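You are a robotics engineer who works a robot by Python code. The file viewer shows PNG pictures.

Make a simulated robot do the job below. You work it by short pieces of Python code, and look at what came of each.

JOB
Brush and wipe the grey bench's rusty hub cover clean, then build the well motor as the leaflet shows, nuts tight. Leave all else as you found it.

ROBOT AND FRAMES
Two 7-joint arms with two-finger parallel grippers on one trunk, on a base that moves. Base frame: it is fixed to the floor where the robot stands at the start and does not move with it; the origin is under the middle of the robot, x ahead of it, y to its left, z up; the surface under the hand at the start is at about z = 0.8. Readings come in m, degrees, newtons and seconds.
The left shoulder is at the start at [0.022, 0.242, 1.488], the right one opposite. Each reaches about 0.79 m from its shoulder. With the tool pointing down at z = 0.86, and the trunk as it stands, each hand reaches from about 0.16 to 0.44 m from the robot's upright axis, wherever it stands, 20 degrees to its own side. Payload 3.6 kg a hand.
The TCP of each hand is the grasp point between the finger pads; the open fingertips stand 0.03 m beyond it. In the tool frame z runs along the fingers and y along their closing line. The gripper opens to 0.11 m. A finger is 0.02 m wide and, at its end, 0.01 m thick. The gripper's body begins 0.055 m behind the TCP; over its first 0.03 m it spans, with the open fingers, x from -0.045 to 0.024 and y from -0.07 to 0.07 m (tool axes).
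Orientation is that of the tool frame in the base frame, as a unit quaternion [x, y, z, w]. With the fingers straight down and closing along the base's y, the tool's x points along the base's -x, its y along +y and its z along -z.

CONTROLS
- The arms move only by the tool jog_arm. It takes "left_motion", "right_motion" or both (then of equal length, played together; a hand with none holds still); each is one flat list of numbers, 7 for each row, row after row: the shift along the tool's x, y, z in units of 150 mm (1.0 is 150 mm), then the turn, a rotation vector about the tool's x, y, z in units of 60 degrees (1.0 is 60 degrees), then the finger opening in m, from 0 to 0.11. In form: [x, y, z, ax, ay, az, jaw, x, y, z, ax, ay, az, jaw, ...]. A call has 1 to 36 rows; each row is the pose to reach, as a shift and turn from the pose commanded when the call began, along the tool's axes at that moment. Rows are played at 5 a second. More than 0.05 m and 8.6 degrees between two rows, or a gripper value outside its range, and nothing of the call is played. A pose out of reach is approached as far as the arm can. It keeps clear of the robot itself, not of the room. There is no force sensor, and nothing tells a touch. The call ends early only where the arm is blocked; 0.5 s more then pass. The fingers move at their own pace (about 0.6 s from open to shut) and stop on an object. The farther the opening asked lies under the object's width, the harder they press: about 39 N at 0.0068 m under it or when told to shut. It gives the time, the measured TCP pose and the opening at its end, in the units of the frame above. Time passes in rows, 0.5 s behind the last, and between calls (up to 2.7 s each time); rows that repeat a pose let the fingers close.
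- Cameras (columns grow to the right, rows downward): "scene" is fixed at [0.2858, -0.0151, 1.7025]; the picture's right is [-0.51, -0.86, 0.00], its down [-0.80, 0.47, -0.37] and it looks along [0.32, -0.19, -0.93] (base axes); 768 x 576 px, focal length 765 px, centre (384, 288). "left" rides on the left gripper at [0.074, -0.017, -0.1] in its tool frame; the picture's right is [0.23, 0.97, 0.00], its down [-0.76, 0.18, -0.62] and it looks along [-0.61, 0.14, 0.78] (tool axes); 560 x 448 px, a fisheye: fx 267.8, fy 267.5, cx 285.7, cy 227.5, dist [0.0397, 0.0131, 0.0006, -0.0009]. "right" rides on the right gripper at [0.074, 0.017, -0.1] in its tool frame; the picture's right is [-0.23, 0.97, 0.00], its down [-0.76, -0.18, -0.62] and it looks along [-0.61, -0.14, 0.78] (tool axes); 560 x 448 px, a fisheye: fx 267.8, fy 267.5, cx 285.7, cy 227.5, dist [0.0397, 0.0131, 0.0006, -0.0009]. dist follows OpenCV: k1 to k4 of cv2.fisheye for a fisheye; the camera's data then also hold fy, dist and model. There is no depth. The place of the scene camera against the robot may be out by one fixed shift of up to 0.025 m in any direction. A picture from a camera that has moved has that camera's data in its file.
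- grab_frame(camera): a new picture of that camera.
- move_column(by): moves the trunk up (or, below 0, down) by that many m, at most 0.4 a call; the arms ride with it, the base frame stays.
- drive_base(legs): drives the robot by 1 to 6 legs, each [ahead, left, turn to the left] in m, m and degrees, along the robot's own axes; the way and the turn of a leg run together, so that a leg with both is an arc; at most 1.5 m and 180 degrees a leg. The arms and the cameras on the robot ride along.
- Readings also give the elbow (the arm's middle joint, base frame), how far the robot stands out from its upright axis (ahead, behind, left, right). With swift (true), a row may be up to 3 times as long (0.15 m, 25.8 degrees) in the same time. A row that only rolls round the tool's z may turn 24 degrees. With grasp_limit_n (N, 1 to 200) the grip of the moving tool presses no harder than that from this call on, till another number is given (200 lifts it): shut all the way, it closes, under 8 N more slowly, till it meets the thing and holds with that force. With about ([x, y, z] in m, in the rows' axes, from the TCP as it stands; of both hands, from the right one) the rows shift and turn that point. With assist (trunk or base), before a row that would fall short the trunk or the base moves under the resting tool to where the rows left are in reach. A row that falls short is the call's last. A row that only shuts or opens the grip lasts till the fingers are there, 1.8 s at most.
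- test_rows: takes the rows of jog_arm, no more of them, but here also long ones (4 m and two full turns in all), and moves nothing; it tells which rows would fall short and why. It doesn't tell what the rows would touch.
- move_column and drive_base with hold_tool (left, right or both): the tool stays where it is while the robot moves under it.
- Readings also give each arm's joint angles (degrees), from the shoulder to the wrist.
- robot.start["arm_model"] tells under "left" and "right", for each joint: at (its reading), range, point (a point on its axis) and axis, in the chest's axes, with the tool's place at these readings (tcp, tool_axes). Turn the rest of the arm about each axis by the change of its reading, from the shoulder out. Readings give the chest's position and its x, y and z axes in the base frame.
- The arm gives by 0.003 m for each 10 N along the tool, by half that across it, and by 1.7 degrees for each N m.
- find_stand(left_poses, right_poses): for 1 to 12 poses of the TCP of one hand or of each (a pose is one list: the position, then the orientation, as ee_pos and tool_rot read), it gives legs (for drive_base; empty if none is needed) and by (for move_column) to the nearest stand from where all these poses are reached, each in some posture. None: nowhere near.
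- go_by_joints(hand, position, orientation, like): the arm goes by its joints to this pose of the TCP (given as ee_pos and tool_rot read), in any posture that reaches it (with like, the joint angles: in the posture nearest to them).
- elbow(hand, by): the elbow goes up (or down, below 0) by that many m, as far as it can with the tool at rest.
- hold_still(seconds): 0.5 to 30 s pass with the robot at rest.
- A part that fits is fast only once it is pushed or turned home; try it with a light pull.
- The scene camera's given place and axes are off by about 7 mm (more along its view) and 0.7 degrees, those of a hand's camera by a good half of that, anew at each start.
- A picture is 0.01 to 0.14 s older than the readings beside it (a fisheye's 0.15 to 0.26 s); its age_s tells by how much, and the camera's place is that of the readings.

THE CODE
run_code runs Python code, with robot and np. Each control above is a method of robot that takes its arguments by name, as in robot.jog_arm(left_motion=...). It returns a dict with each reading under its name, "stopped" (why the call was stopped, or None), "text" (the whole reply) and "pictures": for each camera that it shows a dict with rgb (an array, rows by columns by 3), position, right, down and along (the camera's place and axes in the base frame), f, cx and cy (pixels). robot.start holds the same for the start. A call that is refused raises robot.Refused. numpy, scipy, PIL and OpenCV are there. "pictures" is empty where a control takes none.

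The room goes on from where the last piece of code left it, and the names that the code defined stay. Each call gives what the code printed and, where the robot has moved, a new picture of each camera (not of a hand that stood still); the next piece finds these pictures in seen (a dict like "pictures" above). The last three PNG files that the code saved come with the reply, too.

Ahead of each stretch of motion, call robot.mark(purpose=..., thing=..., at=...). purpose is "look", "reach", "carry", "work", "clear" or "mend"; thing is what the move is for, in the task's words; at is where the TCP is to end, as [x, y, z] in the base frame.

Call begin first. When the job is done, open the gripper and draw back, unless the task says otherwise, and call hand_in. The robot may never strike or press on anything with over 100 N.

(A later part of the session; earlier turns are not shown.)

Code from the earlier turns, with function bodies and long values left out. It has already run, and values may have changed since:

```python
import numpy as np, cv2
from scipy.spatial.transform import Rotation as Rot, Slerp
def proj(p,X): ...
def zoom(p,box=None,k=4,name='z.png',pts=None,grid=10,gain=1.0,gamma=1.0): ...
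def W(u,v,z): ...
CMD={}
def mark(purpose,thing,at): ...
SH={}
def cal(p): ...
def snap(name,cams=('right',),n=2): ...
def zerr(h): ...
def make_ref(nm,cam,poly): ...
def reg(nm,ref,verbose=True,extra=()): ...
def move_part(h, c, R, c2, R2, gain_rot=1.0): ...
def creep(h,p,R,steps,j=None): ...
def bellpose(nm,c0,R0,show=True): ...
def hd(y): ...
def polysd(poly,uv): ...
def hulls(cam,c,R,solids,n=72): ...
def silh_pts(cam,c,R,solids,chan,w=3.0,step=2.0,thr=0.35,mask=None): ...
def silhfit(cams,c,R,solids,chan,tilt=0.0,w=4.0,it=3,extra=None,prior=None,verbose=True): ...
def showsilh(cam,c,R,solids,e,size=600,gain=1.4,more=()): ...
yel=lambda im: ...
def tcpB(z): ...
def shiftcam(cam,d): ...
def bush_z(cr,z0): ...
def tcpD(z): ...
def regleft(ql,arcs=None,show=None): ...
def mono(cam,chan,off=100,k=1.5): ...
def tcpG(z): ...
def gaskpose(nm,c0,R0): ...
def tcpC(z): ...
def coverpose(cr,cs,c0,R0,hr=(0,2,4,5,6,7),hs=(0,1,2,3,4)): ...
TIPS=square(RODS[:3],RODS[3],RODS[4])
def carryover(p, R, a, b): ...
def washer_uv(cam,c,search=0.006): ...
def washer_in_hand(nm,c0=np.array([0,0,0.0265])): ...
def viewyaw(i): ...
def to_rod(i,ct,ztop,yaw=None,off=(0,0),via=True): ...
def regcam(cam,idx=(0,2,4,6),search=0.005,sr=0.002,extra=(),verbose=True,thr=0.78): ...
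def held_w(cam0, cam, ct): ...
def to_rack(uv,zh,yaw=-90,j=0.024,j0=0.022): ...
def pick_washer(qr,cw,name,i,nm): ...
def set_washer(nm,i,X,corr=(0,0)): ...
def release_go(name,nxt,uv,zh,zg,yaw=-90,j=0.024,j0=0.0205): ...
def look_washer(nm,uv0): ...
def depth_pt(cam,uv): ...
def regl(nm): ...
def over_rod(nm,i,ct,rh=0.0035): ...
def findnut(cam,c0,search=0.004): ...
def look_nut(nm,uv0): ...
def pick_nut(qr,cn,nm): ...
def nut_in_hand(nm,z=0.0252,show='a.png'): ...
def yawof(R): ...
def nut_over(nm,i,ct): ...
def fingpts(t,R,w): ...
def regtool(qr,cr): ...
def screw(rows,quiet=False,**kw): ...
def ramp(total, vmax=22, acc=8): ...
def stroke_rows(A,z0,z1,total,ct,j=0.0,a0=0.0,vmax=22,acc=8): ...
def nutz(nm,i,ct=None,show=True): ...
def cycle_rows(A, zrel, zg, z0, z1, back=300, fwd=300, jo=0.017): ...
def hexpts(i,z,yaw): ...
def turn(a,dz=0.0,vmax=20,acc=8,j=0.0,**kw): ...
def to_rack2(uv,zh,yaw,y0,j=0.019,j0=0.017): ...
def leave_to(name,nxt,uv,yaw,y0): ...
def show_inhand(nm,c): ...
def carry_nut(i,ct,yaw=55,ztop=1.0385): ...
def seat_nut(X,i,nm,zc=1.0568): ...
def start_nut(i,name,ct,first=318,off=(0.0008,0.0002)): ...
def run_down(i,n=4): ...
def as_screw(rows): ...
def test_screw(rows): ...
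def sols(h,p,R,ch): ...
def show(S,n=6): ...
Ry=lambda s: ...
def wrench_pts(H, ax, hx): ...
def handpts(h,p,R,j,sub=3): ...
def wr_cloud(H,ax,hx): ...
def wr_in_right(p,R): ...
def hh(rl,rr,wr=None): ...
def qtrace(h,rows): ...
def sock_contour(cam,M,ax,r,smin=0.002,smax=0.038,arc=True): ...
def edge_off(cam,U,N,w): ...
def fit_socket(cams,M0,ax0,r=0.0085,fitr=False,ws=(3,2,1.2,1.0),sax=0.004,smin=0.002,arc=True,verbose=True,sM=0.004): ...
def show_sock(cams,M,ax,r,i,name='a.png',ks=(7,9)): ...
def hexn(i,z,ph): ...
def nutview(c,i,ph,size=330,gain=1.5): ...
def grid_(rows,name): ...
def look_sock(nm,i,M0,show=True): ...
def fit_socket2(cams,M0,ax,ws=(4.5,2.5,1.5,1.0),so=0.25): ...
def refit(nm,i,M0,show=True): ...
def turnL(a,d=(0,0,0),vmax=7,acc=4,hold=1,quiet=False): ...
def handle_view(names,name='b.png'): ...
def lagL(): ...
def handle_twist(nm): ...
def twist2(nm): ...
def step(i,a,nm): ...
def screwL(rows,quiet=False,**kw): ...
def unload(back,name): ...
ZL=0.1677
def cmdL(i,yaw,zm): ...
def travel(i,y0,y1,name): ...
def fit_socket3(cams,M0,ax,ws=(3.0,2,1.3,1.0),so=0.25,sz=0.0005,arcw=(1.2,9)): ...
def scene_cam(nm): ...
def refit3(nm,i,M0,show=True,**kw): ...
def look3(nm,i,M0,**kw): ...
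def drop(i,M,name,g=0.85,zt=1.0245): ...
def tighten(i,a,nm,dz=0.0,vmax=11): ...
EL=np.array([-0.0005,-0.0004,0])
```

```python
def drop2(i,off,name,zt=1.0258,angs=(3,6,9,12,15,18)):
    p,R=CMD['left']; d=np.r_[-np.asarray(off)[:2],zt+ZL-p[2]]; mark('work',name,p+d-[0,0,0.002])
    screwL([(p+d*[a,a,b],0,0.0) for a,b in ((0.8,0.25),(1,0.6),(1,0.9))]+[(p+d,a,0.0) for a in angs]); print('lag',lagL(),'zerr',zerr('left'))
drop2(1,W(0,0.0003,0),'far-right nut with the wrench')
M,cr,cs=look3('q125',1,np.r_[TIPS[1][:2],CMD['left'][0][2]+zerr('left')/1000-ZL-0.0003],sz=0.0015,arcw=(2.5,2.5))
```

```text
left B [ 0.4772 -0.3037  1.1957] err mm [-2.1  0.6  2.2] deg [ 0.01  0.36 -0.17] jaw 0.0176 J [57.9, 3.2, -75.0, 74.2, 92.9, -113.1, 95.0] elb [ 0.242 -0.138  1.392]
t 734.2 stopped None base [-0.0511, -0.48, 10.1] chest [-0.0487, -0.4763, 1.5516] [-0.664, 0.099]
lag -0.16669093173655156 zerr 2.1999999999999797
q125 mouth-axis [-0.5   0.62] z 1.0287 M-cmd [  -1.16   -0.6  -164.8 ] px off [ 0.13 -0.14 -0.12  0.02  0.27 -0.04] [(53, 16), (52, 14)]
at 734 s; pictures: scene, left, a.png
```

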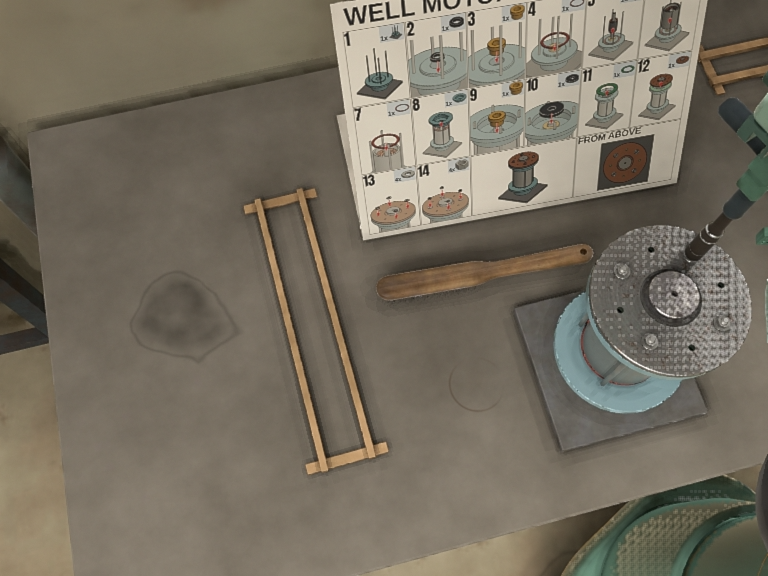

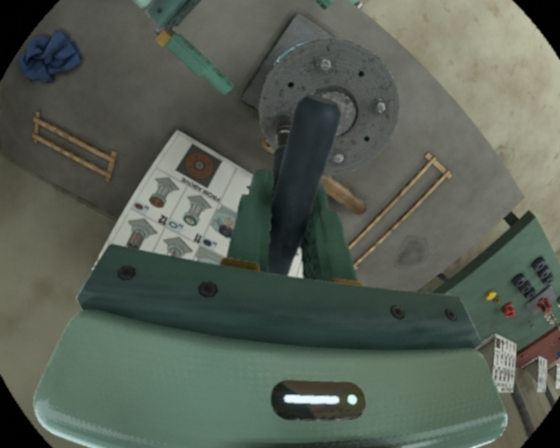

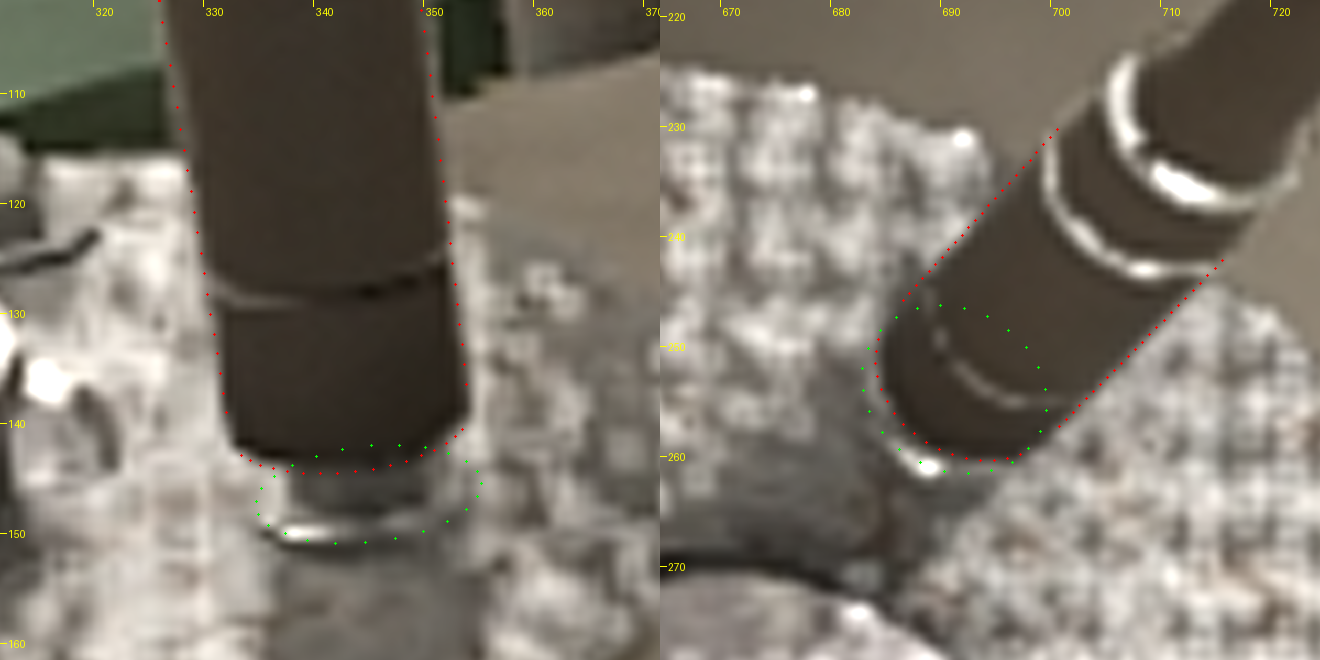

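```python
p,R=CMD['left']; d=W(0.0005,-0.0008,0)
rows=[(p+d*s,a,0.0) for s,a in ((0.7,-3),(1,-6),(1,-9),(1,-12),(1,-15),(1,-12),(1,-9),(1,-6),(1,-3))]
screwL(rows); print(lagL(),zerr('left'))
M,cr,cs=look3('q126',1,np.r_[TIPS[1][:2],CMD['left'][0][2]+zerr('left')/1000-ZL],sz=0.0015,arcw=(2.5,2.5))
```

```text
left B [ 0.4772 -0.3046  1.1957] err mm [-2.5  0.6  2.2] deg [ 0.33  0.11 -0.3 ] jaw 0.0176 J [58.1, 3.0, -75.3, 74.2, 92.7, -112.8, 98.0] elb [ 0.245 -0.135  1.394]
t 736.5 stopped None base [-0.0511, -0.48, 10.1] chest [-0.0487, -0.4762, 1.5516] [-0.664, 0.099]
-0.2996800602538968 2.1999999999999797
q126 mouth-axis [ 0.23 -0.02] z 1.0288 M-cmd [  -0.93   -0.45 -164.69] px off [ 0.13 -0.15 -0.1   0.01  0.26 -0.09] [(55, 17), (56, 14)]
at 736 s; pictures: scene, a.png
```

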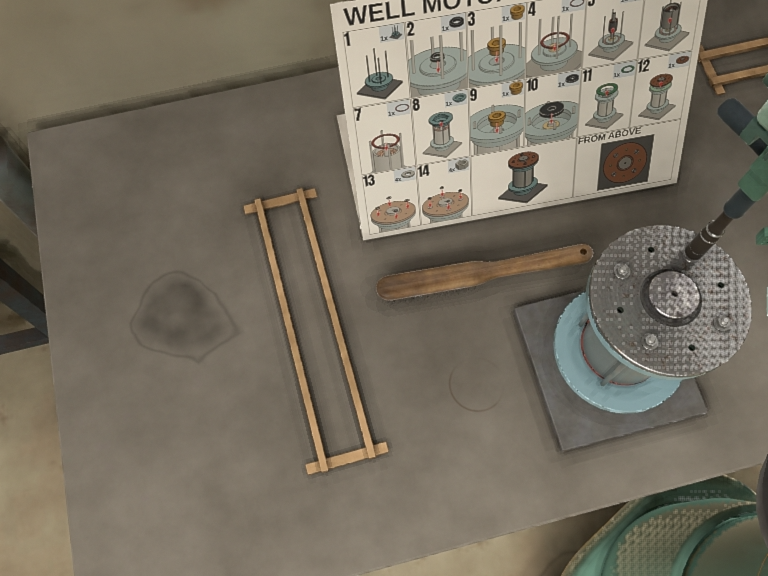

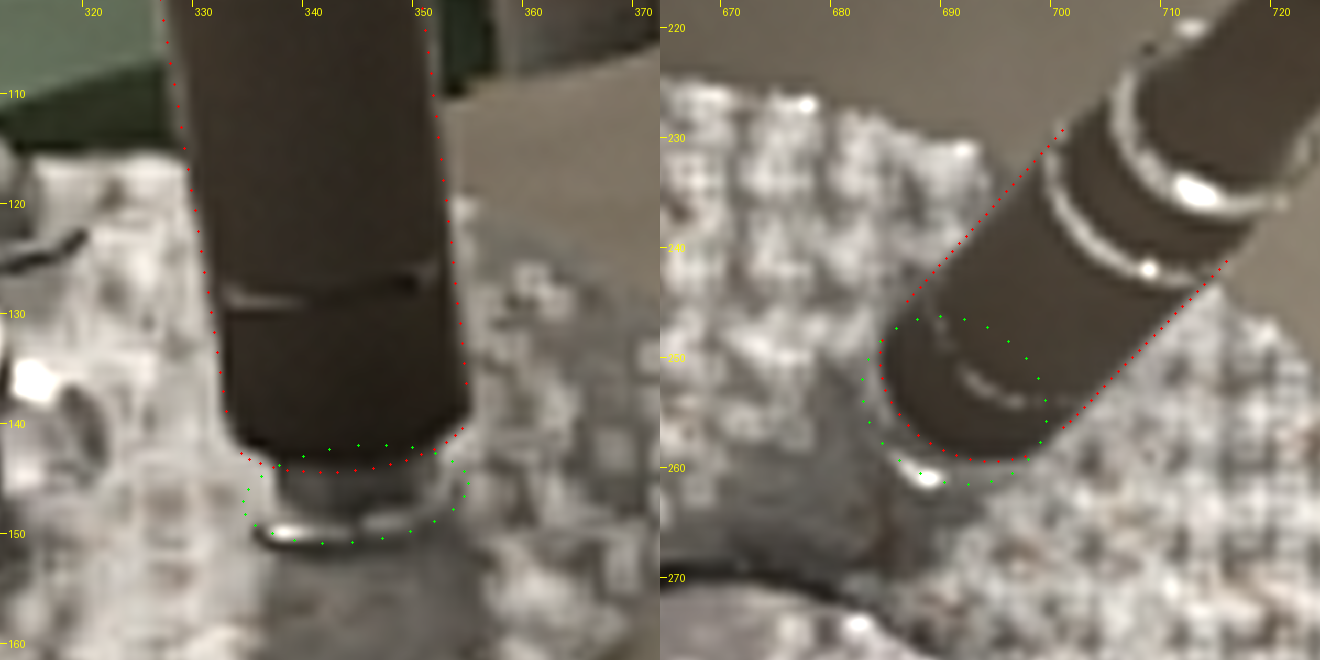

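```python
snap('q127',('right','scene'),n=8); c_r=regcam(cal('q127_r'),verbose=False); c_s=scene_cam('q127'); c17=regcam(cal('q117_r'),verbose=False); c23=regcam(cal('q123_r'),verbose=False)
grid_([[nutview(c,3,ph,size=270,gain=1.4) for c in (c_r,c17,c23,c_s) ]+[nutview(c,0,ph,size=270,gain=1.3) for c in (c_r,c_s)] for ph in (0,15,30,45)],'a.png')
```

```text
at 736 s; pictures: a.png
```

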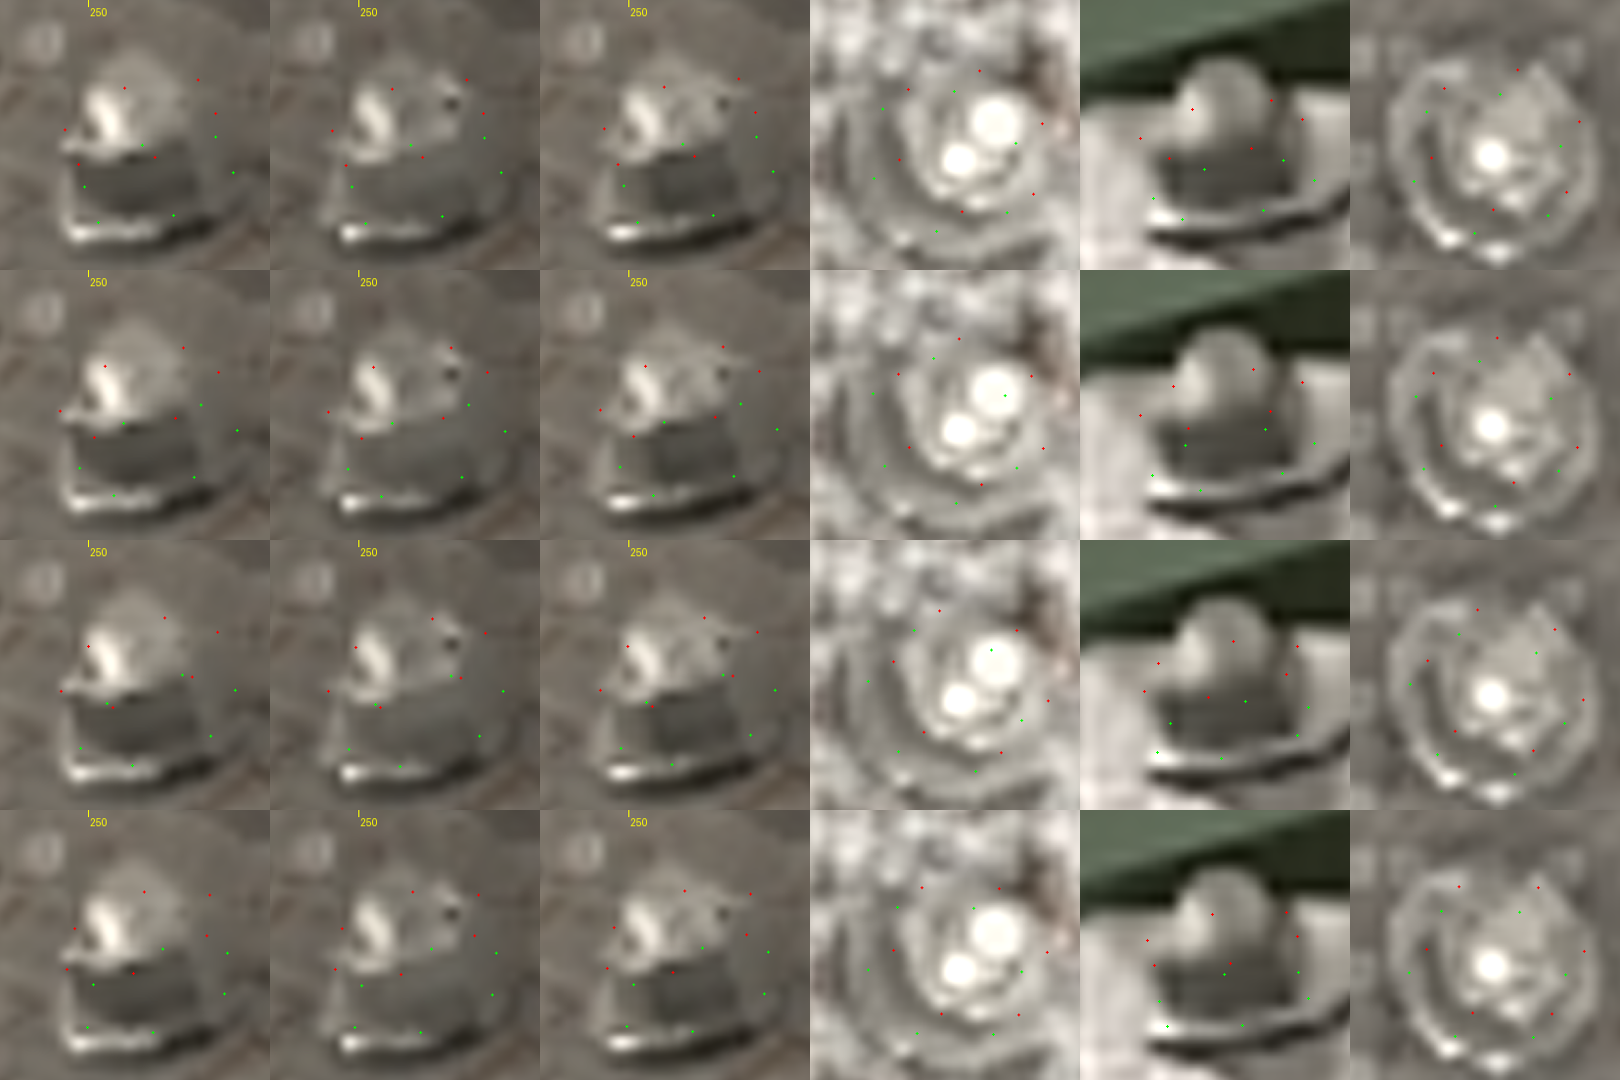

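```python
def search(a0,r=0.0006,dz=0.0,n=8,c=(0,0,0)):
    p,R=CMD['left']; p=p+np.asarray(c,float); rows=[(p+[0,0,dz],a0*0.7,0.0)] if abs(a0)>3 else []
    for k in range(n): rows.append((p+r*hd(-90+360*k/n)+[0,0,dz],a0+(2.5 if k%2 else -2.5),0.0))
    rows.append((p+[0,0,dz],a0,0.0)); screwL(rows); print('yaw',yawof(CMD['left'][1]),'lag',lagL(),'zerr',zerr('left'))
search(-7.5,dz=-0.0004)
M,cr,cs=look3('q128',1,np.r_[TIPS[1][:2],1.027],sz=0.003,arcw=(3,3))
```

```text
left B [ 0.4769 -0.3044  1.1957] err mm [-2.9  0.7  2.6] deg [ 0.    0.   -0.57] jaw 0.0176 J [58.2, 3.3, -75.7, 74.6, 92.8, -112.3, 105.3] elb [ 0.241 -0.136  1.392]
t 738.7 stopped None base [-0.0511, -0.48, 10.1] chest [-0.0487, -0.4763, 1.5516] [-0.664, 0.099]
yaw 28.500000000000057 lag -0.5659247532184045 zerr 2.5999999999999357
q128 mouth-axis [ 0.2  -0.12] z 1.0289 M-cmd [  -0.96   -0.55 -164.23] px off [ 0.09 -0.09 -0.06  0.01  0.18 -0.05] [(51, 15), (55, 14)]
at 739 s; pictures: scene, left, a.png
```

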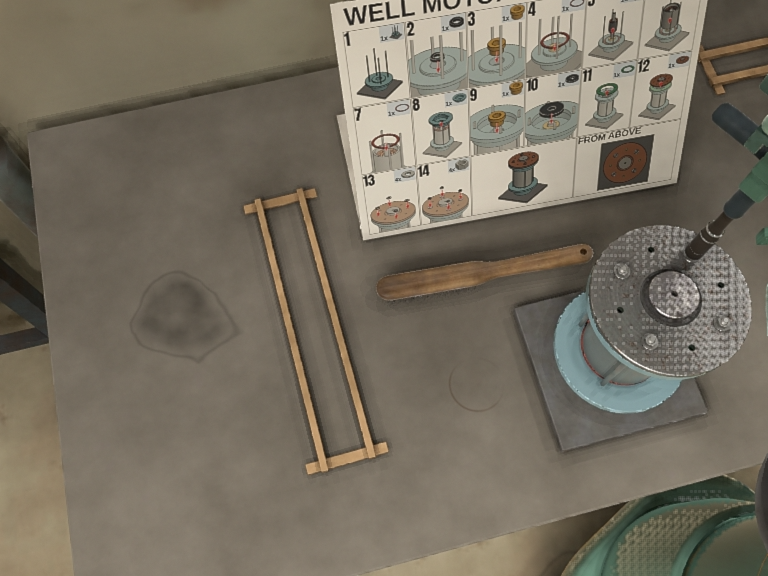

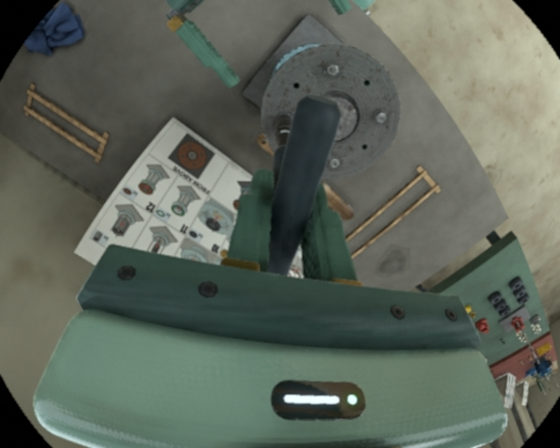

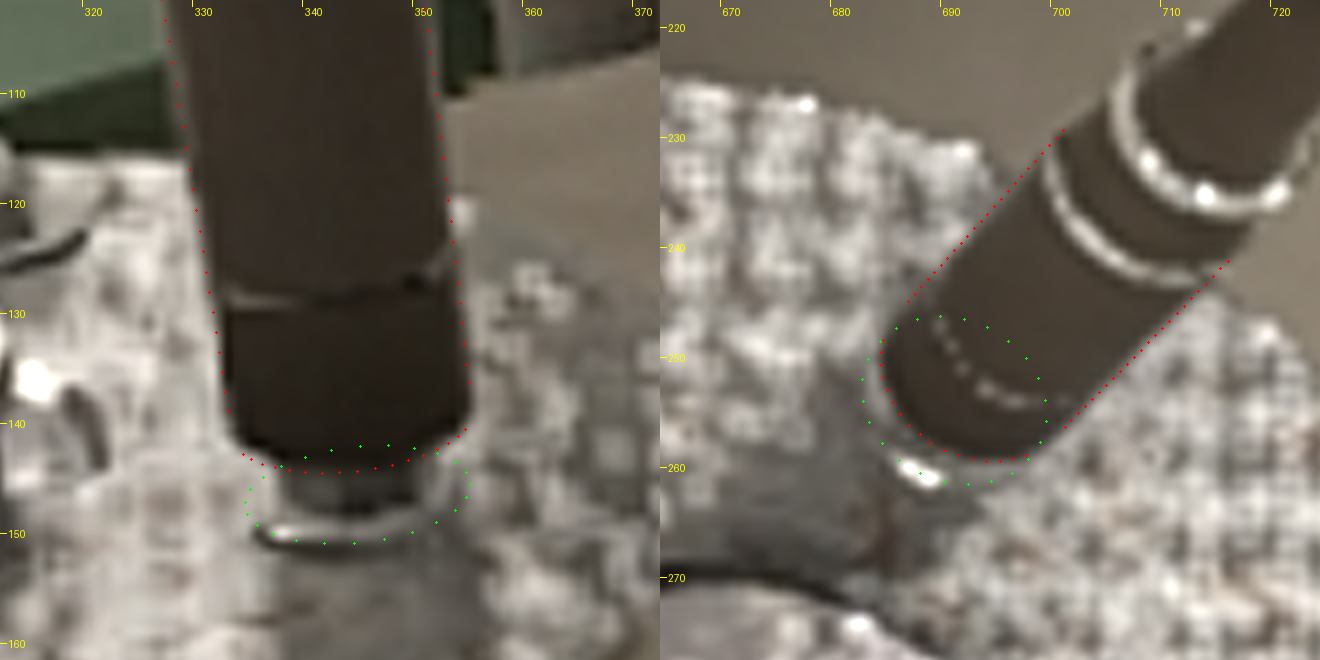

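```python
p,R=CMD['left']; d=W(-0.0001,0,0)
screwL([(p+d,a,0.0) for a in (-4,-7,-10,-13,-16)]); print('yaw',yawof(CMD['left'][1]),'lag',lagL(),'zerr',zerr('left'))
M,cr,cs=look3('q129',1,np.r_[TIPS[1][:2],1.027],sz=0.003,arcw=(3,3))
```

```text
left B [ 0.4771 -0.3045  1.1958] err mm [-2.6  0.6  2.7] deg [ 0.16 -0.04 -0.73] jaw 0.0176 J [57.8, 3.1, -74.8, 74.6, 92.6, -113.2, 121.2] elb [ 0.242 -0.139  1.391]
t 739.9 stopped None base [-0.0511, -0.48, 10.1] chest [-0.0497, -0.4765, 1.5506] [-0.664, 0.099]
yaw 44.50000000000006 lag -0.7331634388198522 zerr 2.6999999999999247
q129 mouth-axis [ 0.06 -1.16] z 1.0259 M-cmd [  -1.     -1.59 -167.17] px off [-0.39  0.28 -0.09 -0.01 -0.63 -0.06] [(49, 13), (55, 14)]
at 740 s; pictures: scene, left, a.png
```

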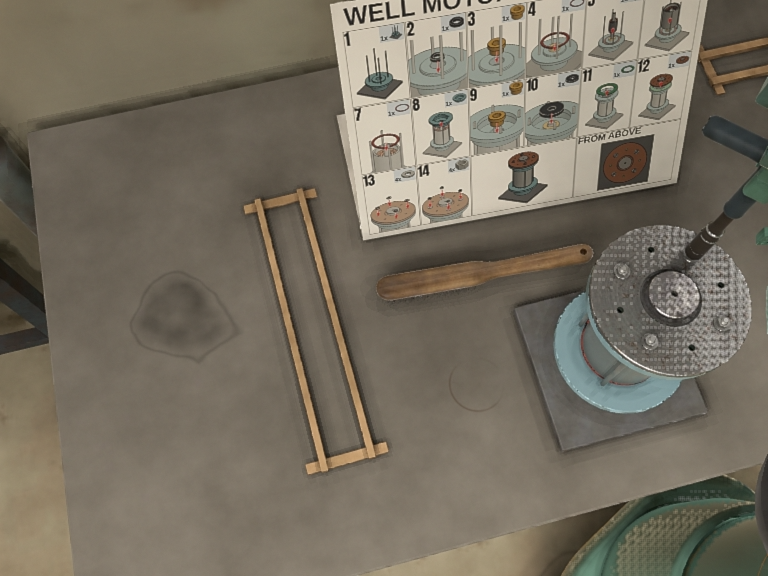

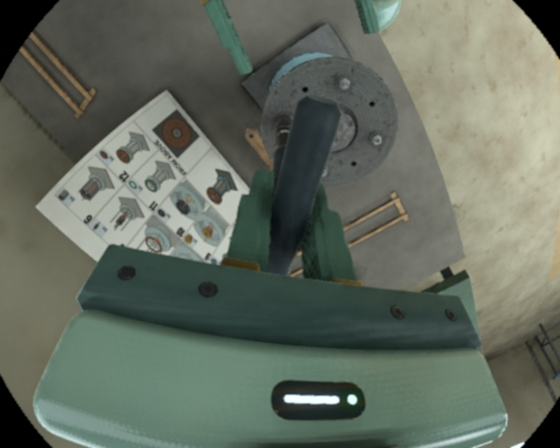

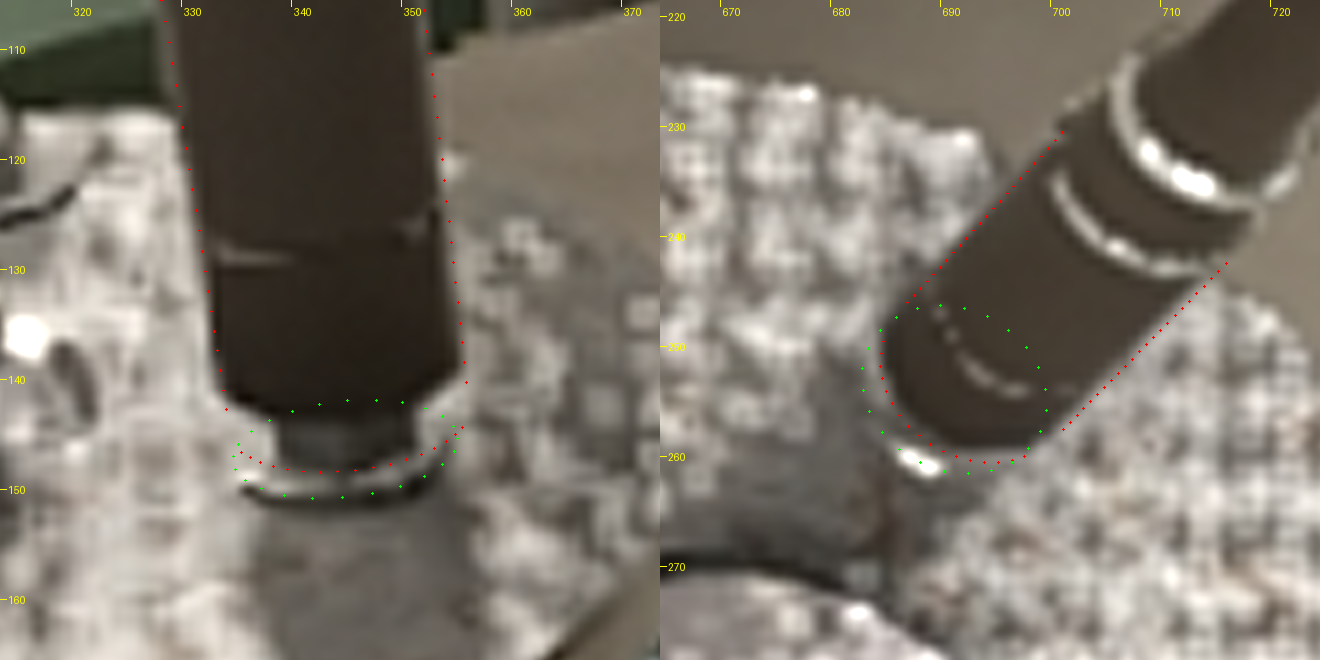

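```python
p,R=CMD['left']; rows=[]
for k,x in enumerate(np.arange(4,65,4)):
    Ra=R*Rot.from_rotvec([0,0,np.radians(x)]); rows.append((p+R.apply(EL)-Ra.apply(EL)+[0,0,0.0005],x,0.0))
screwL(rows); print('yaw',yawof(CMD['left'][1]),'lag',lagL(),'zerr',zerr('left'))
M,cr,cs=look3('q130',1,np.r_[TIPS[1][:2],1.0262],sz=0.003,arcw=(3,3))
```

```text
left B [ 0.4772 -0.3043  1.1955] err mm [-2.8  0.2  1.9] deg [ 0.    0.11 -0.5 ] jaw 0.0176 J [57.5, 3.1, -74.3, 74.4, 92.5, -113.5, 57.1] elb [ 0.24  -0.137  1.391]
t 743.4 stopped None base [-0.0511, -0.48, 10.1] chest [-0.0498, -0.4766, 1.5506] [-0.664, 0.099]
yaw -19.499999999999943 lag -0.5001490270554712 zerr 1.9000000000000128
q130 mouth-axis [ 0.23 -1.23] z 1.0262 M-cmd [  -1.13   -2.26 -167.44] px off [-0.43  0.27 -0.18  0.02 -0.62 -0.06] [(47, 8), (59, 15)]
at 743 s; pictures: scene, left, a.png
```

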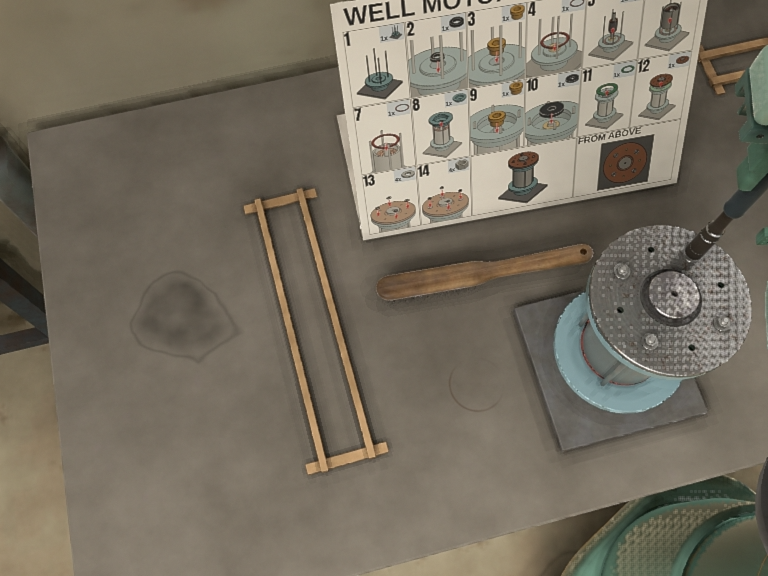

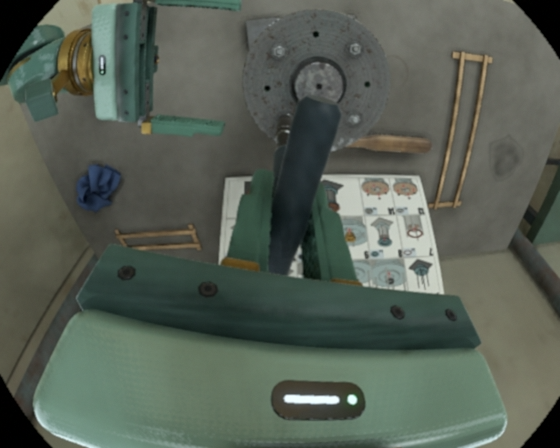

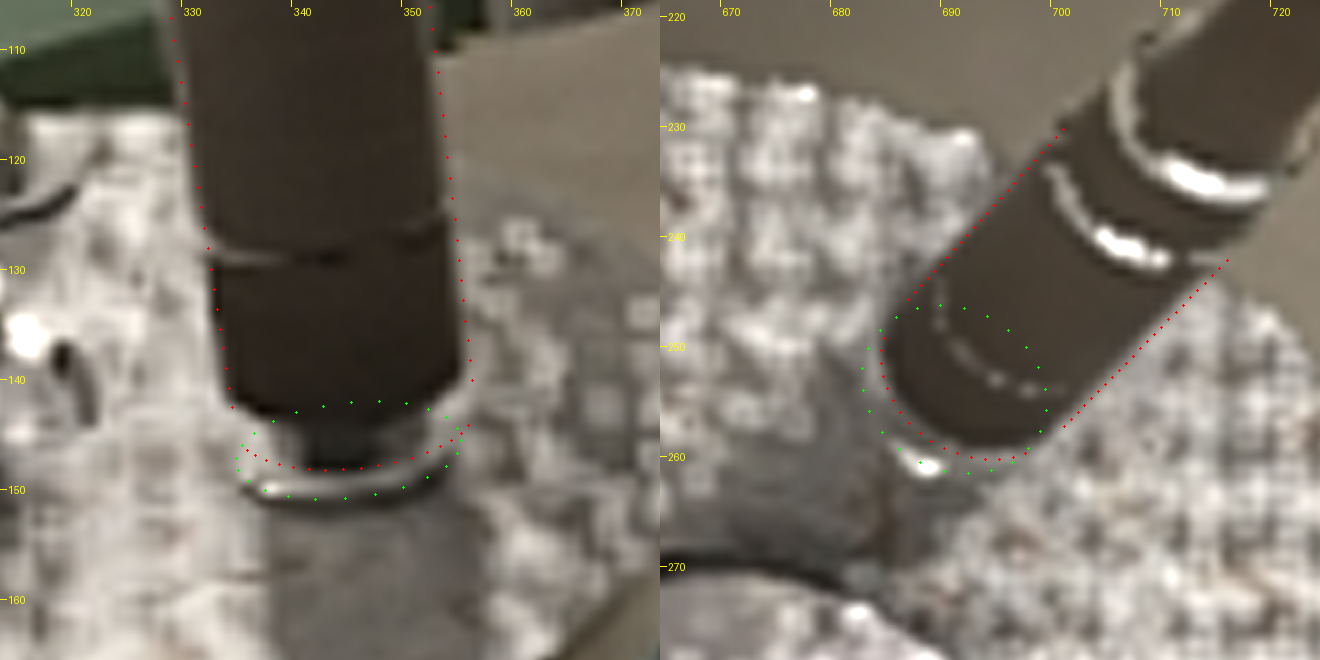

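```python
snap('q131',('right','scene'),n=8)
names=('q117','q124','q125','q126','q128','q129','q131'); CC={n:regcam(cal(n+'_r'),verbose=False) for n in names}
def nutside(c,i,size=480):
    uv=proj(c,np.r_[TIPS[i][:2],1.0265]); return zoom(c,(uv[0]-13,uv[1]-9,uv[0]+13,uv[1]+9),size/26,None,grid=50,gain=1.9).resize((400,277))
Is=[nutside(CC[n],1) for n in names]; Is.append(Is[-1]); grid_([Is[:4],Is[4:]],'a.png')
print([(n,round(yawof(SH[n+'_l']['cmd'][1]),1)) for n in names[:-1]])
M,cr,cs=refit3('q130',1,np.r_[TIPS[1][:2],1.029],sz=0.001,arcw=(1.5,1.5),show=False)
M,cr,cs=refit3('q129',1,np.r_[TIPS[1][:2],1.029],sz=0.001,arcw=(1.5,1.5),show=False)
```

```text
[('q117', 138.4), ('q124', 36.0), ('q125', 18.0), ('q126', 21.0), ('q128', 28.5), ('q129', 44.5)]
q130 mouth-axis [ 0.28 -0.32] z 1.0287 M-cmd [  -1.08   -1.36 -164.86] px off [ 0.05 -0.05 -0.2   0.01  0.12 -0.04] [(53, 17), (60, 16)]
q129 mouth-axis [ 0.12 -0.16] z 1.0289 M-cmd [  -0.95   -0.59 -164.18] px off [ 0.13 -0.11 -0.06 -0.01  0.23 -0.05] [(51, 17), (54, 14)]
at 743 s; pictures: a.png
```

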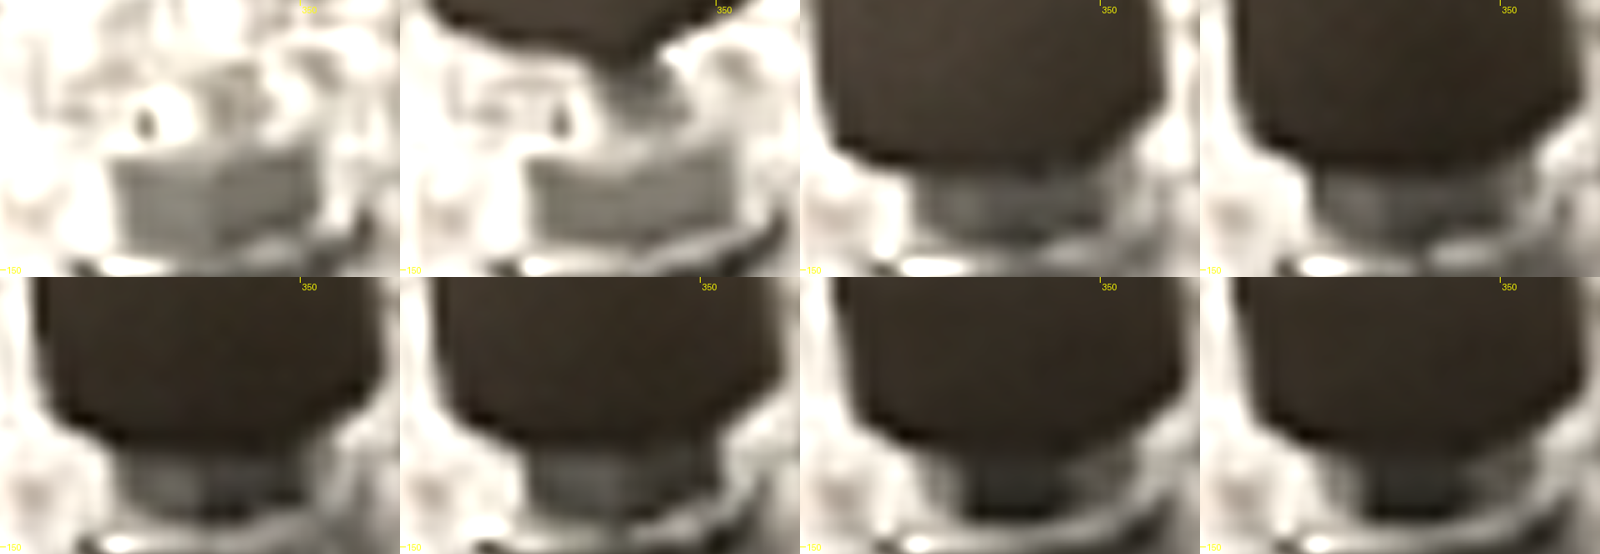

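```python
def slowturn(a,dz=0.0,st=4.5,d=(0,0,0)):
    p,R=CMD['left']; rows=[]; n=int(np.ceil(abs(a)/st))
    for k in range(n):
        x=a*(k+1)/n; Ra=R*Rot.from_rotvec([0,0,np.radians(x)]); rows.append((p+R.apply(EL)-Ra.apply(EL)+(np.asarray(d)+[0,0,dz])*min(1,(k+1)/2),x,0.0))
    screwL(rows); print('yaw',round(yawof(CMD['left'][1]),1),'lag',round(lagL(),2),'zerr',round(zerr('left'),1))
slowturn(36,dz=-0.0006,d=W(-0.0002,0.0001,0))
M,cr,cs=look3('q132',1,np.r_[TIPS[1][:2],CMD['left'][0][2]+zerr('left')/1000-ZL+0.001],sz=0.002,arcw=(2,2))
grid_([[nutside(CC['q131'],1),nutside(cr,1)]],'b.png')
```

```text
left B [ 0.4775 -0.3047  1.1955] err mm [-2.7 -0.4  2.5] deg [ 0.08  0.22 -0.36] jaw 0.0176 J [57.5, 2.8, -74.1, 74.1, 92.5, -113.9, 21.4] elb [ 0.24  -0.137  1.388]
t 745.3 stopped None base [-0.0511, -0.48, 10.1] chest [-0.0499, -0.4765, 1.5506] [-0.664, 0.099]
yaw -55.5 lag -0.36 zerr 2.5
q132 mouth-axis [ 0.13 -0.76] z 1.0288 M-cmd [  -1.41   -1.99 -164.21] px off [ 0.12 -0.11 -0.19  0.01  0.24 -0.05] [(54, 17), (61, 17)]
at 745 s; pictures: scene, left, a.png, b.png
```

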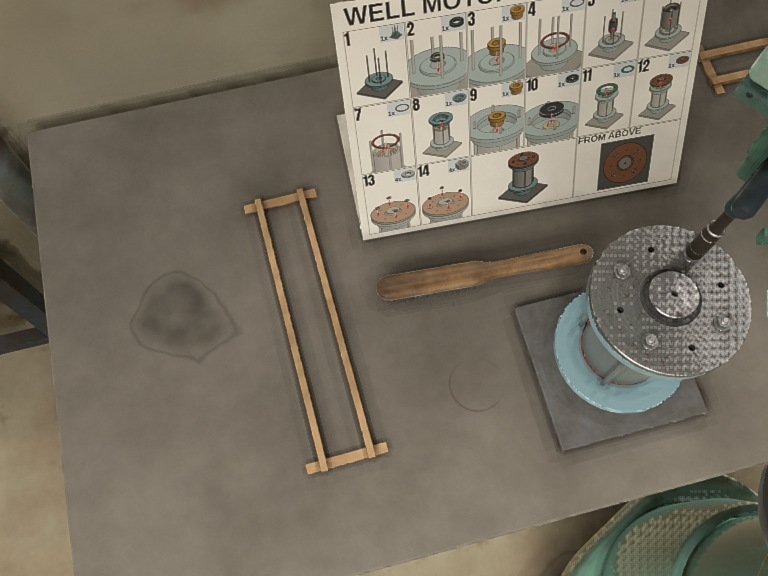

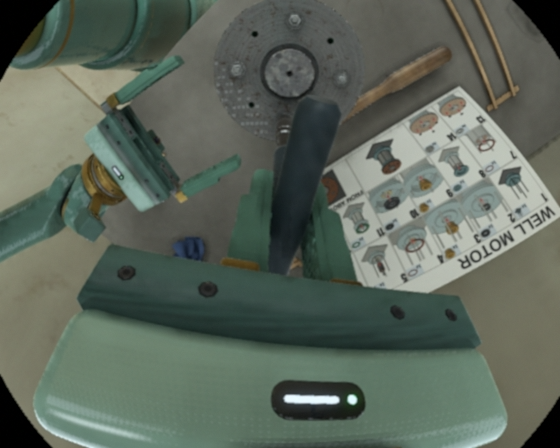

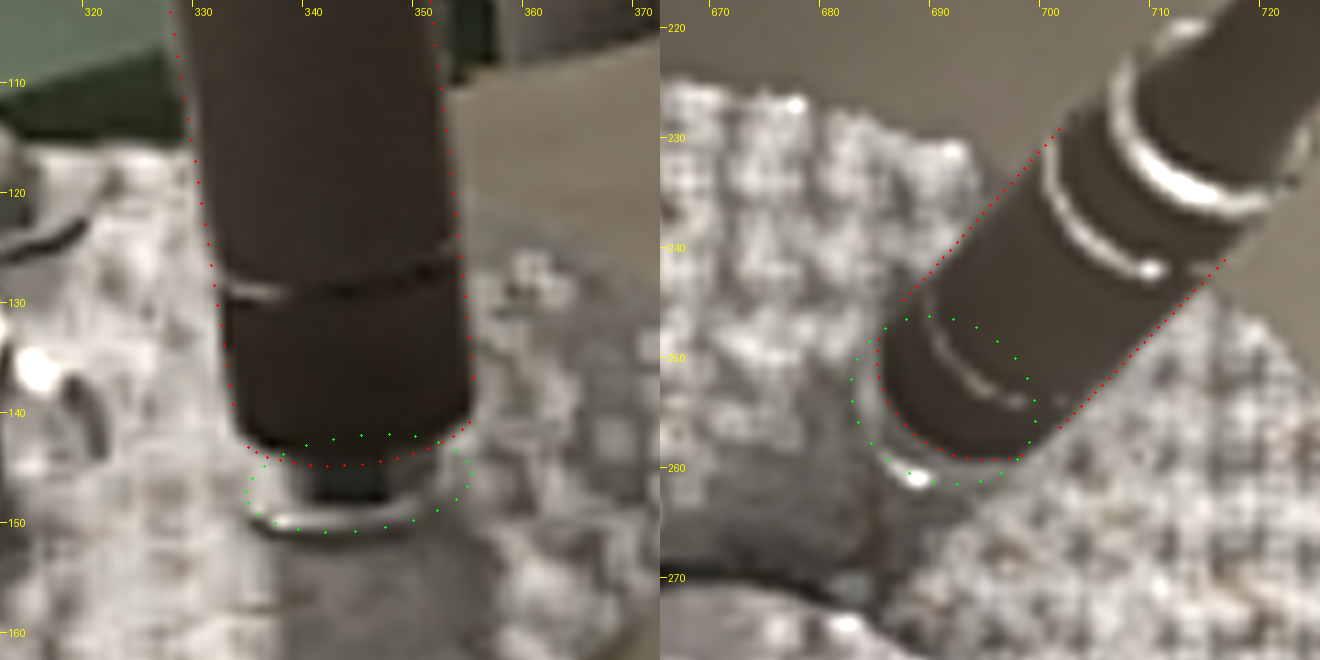

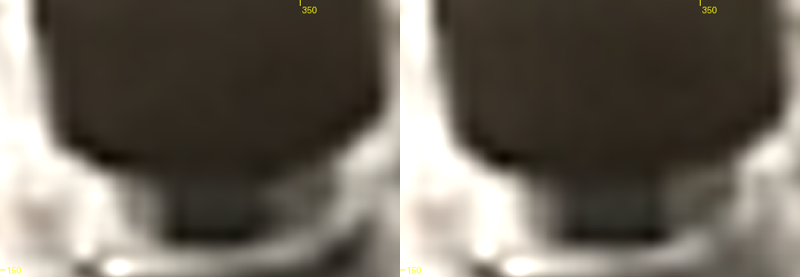

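```python
slowturn(22,st=2.8,d=W(-0.0001,0.0006,0))
M,cr,cs=look3('q133',1,np.r_[TIPS[1][:2],CMD['left'][0][2]+zerr('left')/1000-ZL+0.0005],sz=0.002,arcw=(2.5,2.5))
grid_([[nutside(CC['q131'],1),nutside(cr,1)]],'b.png')
```

```text
left B [ 0.48   -0.3025  1.1947] err mm [-0.3  1.3  1.7] deg [ 0.02  0.26 -0.39] jaw 0.0176 J [57.2, 2.8, -73.9, 73.8, 92.1, -113.6, -1.1] elb [ 0.24  -0.14   1.391]
t 747.2 stopped None base [-0.0511, -0.48, 10.1] chest [-0.0494, -0.4762, 1.5506] [-0.664, 0.099]
yaw -77.5 lag -0.39 zerr 1.7
q133 mouth-axis [ 0.09 -0.25] z 1.0264 M-cmd [  -1.59   -2.02 -166.55] px off [ 0.15 -0.09 -0.09  0.    0.22  0.01] [(49, 11), (61, 16)]
at 747 s; pictures: scene, left, a.png, b.png
```

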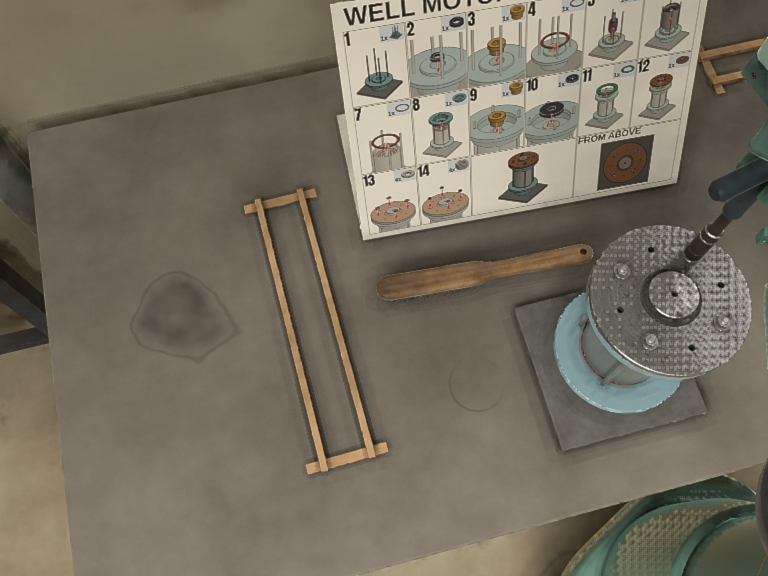

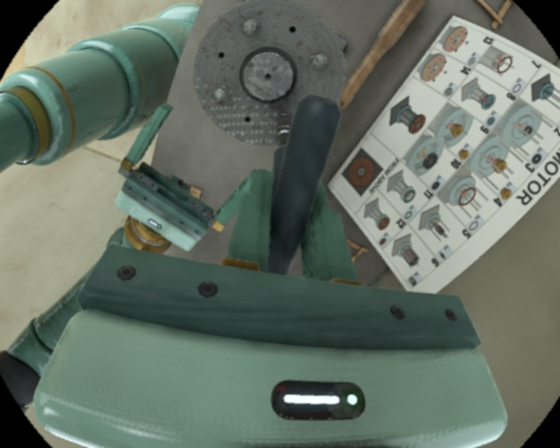

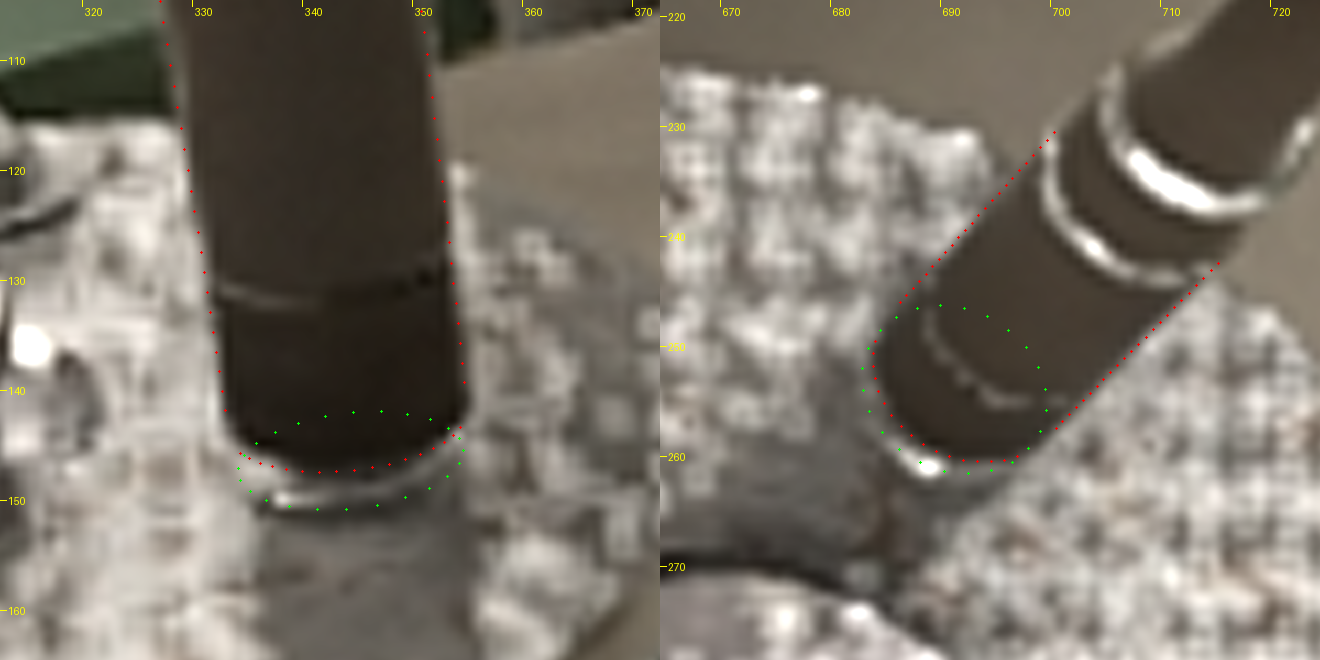

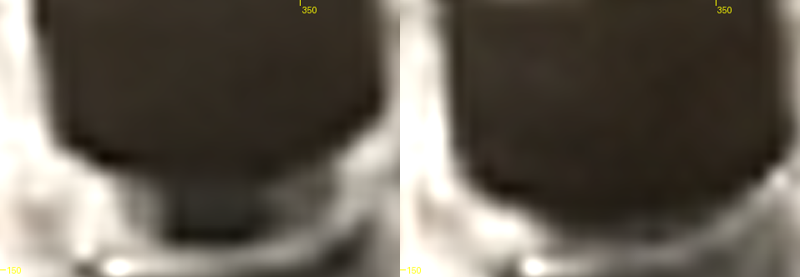

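```python
p,R=CMD['left']; screwL([(p+[0,0,-0.0015],-1,0.0),(p+[0,0,-0.003],-1,0.0)],quiet=True)
tw=tighten(1,166,'q134',dz=0.0)
M,cr,cs=look3('q134',1,np.r_[TIPS[1][:2],1.0242],sz=0.001,arcw=(2,2))
```

```text
left B [ 0.4775 -0.3051  1.1901] err mm [-2.4 -0.1  0.1] deg [-0.15 -0.06 10.01] jaw 0.0627 J [55.9, 2.5, -72.5, 73.4, 90.6, -113.9, -156.5] elb [ 0.239 -0.143  1.383]
t 751.9 stopped None base [-0.0512, -0.48, 10.1] chest [-0.051, -0.4756, 1.5509] [-0.664, 0.099]
yaw 117.5 lag 10.01 twist -22.0 wrench yaw 149.5 jaw 0.0627
q134 mouth-axis [-1.02 -1.24] z 1.0245 M-cmd [  -2.31   -1.8  -165.46] px off [ 0.89 -0.58 -0.1   0.14  1.36  0.09] [(54, 14), (58, 17)]
at 760 s; pictures: scene, left, a.png
```

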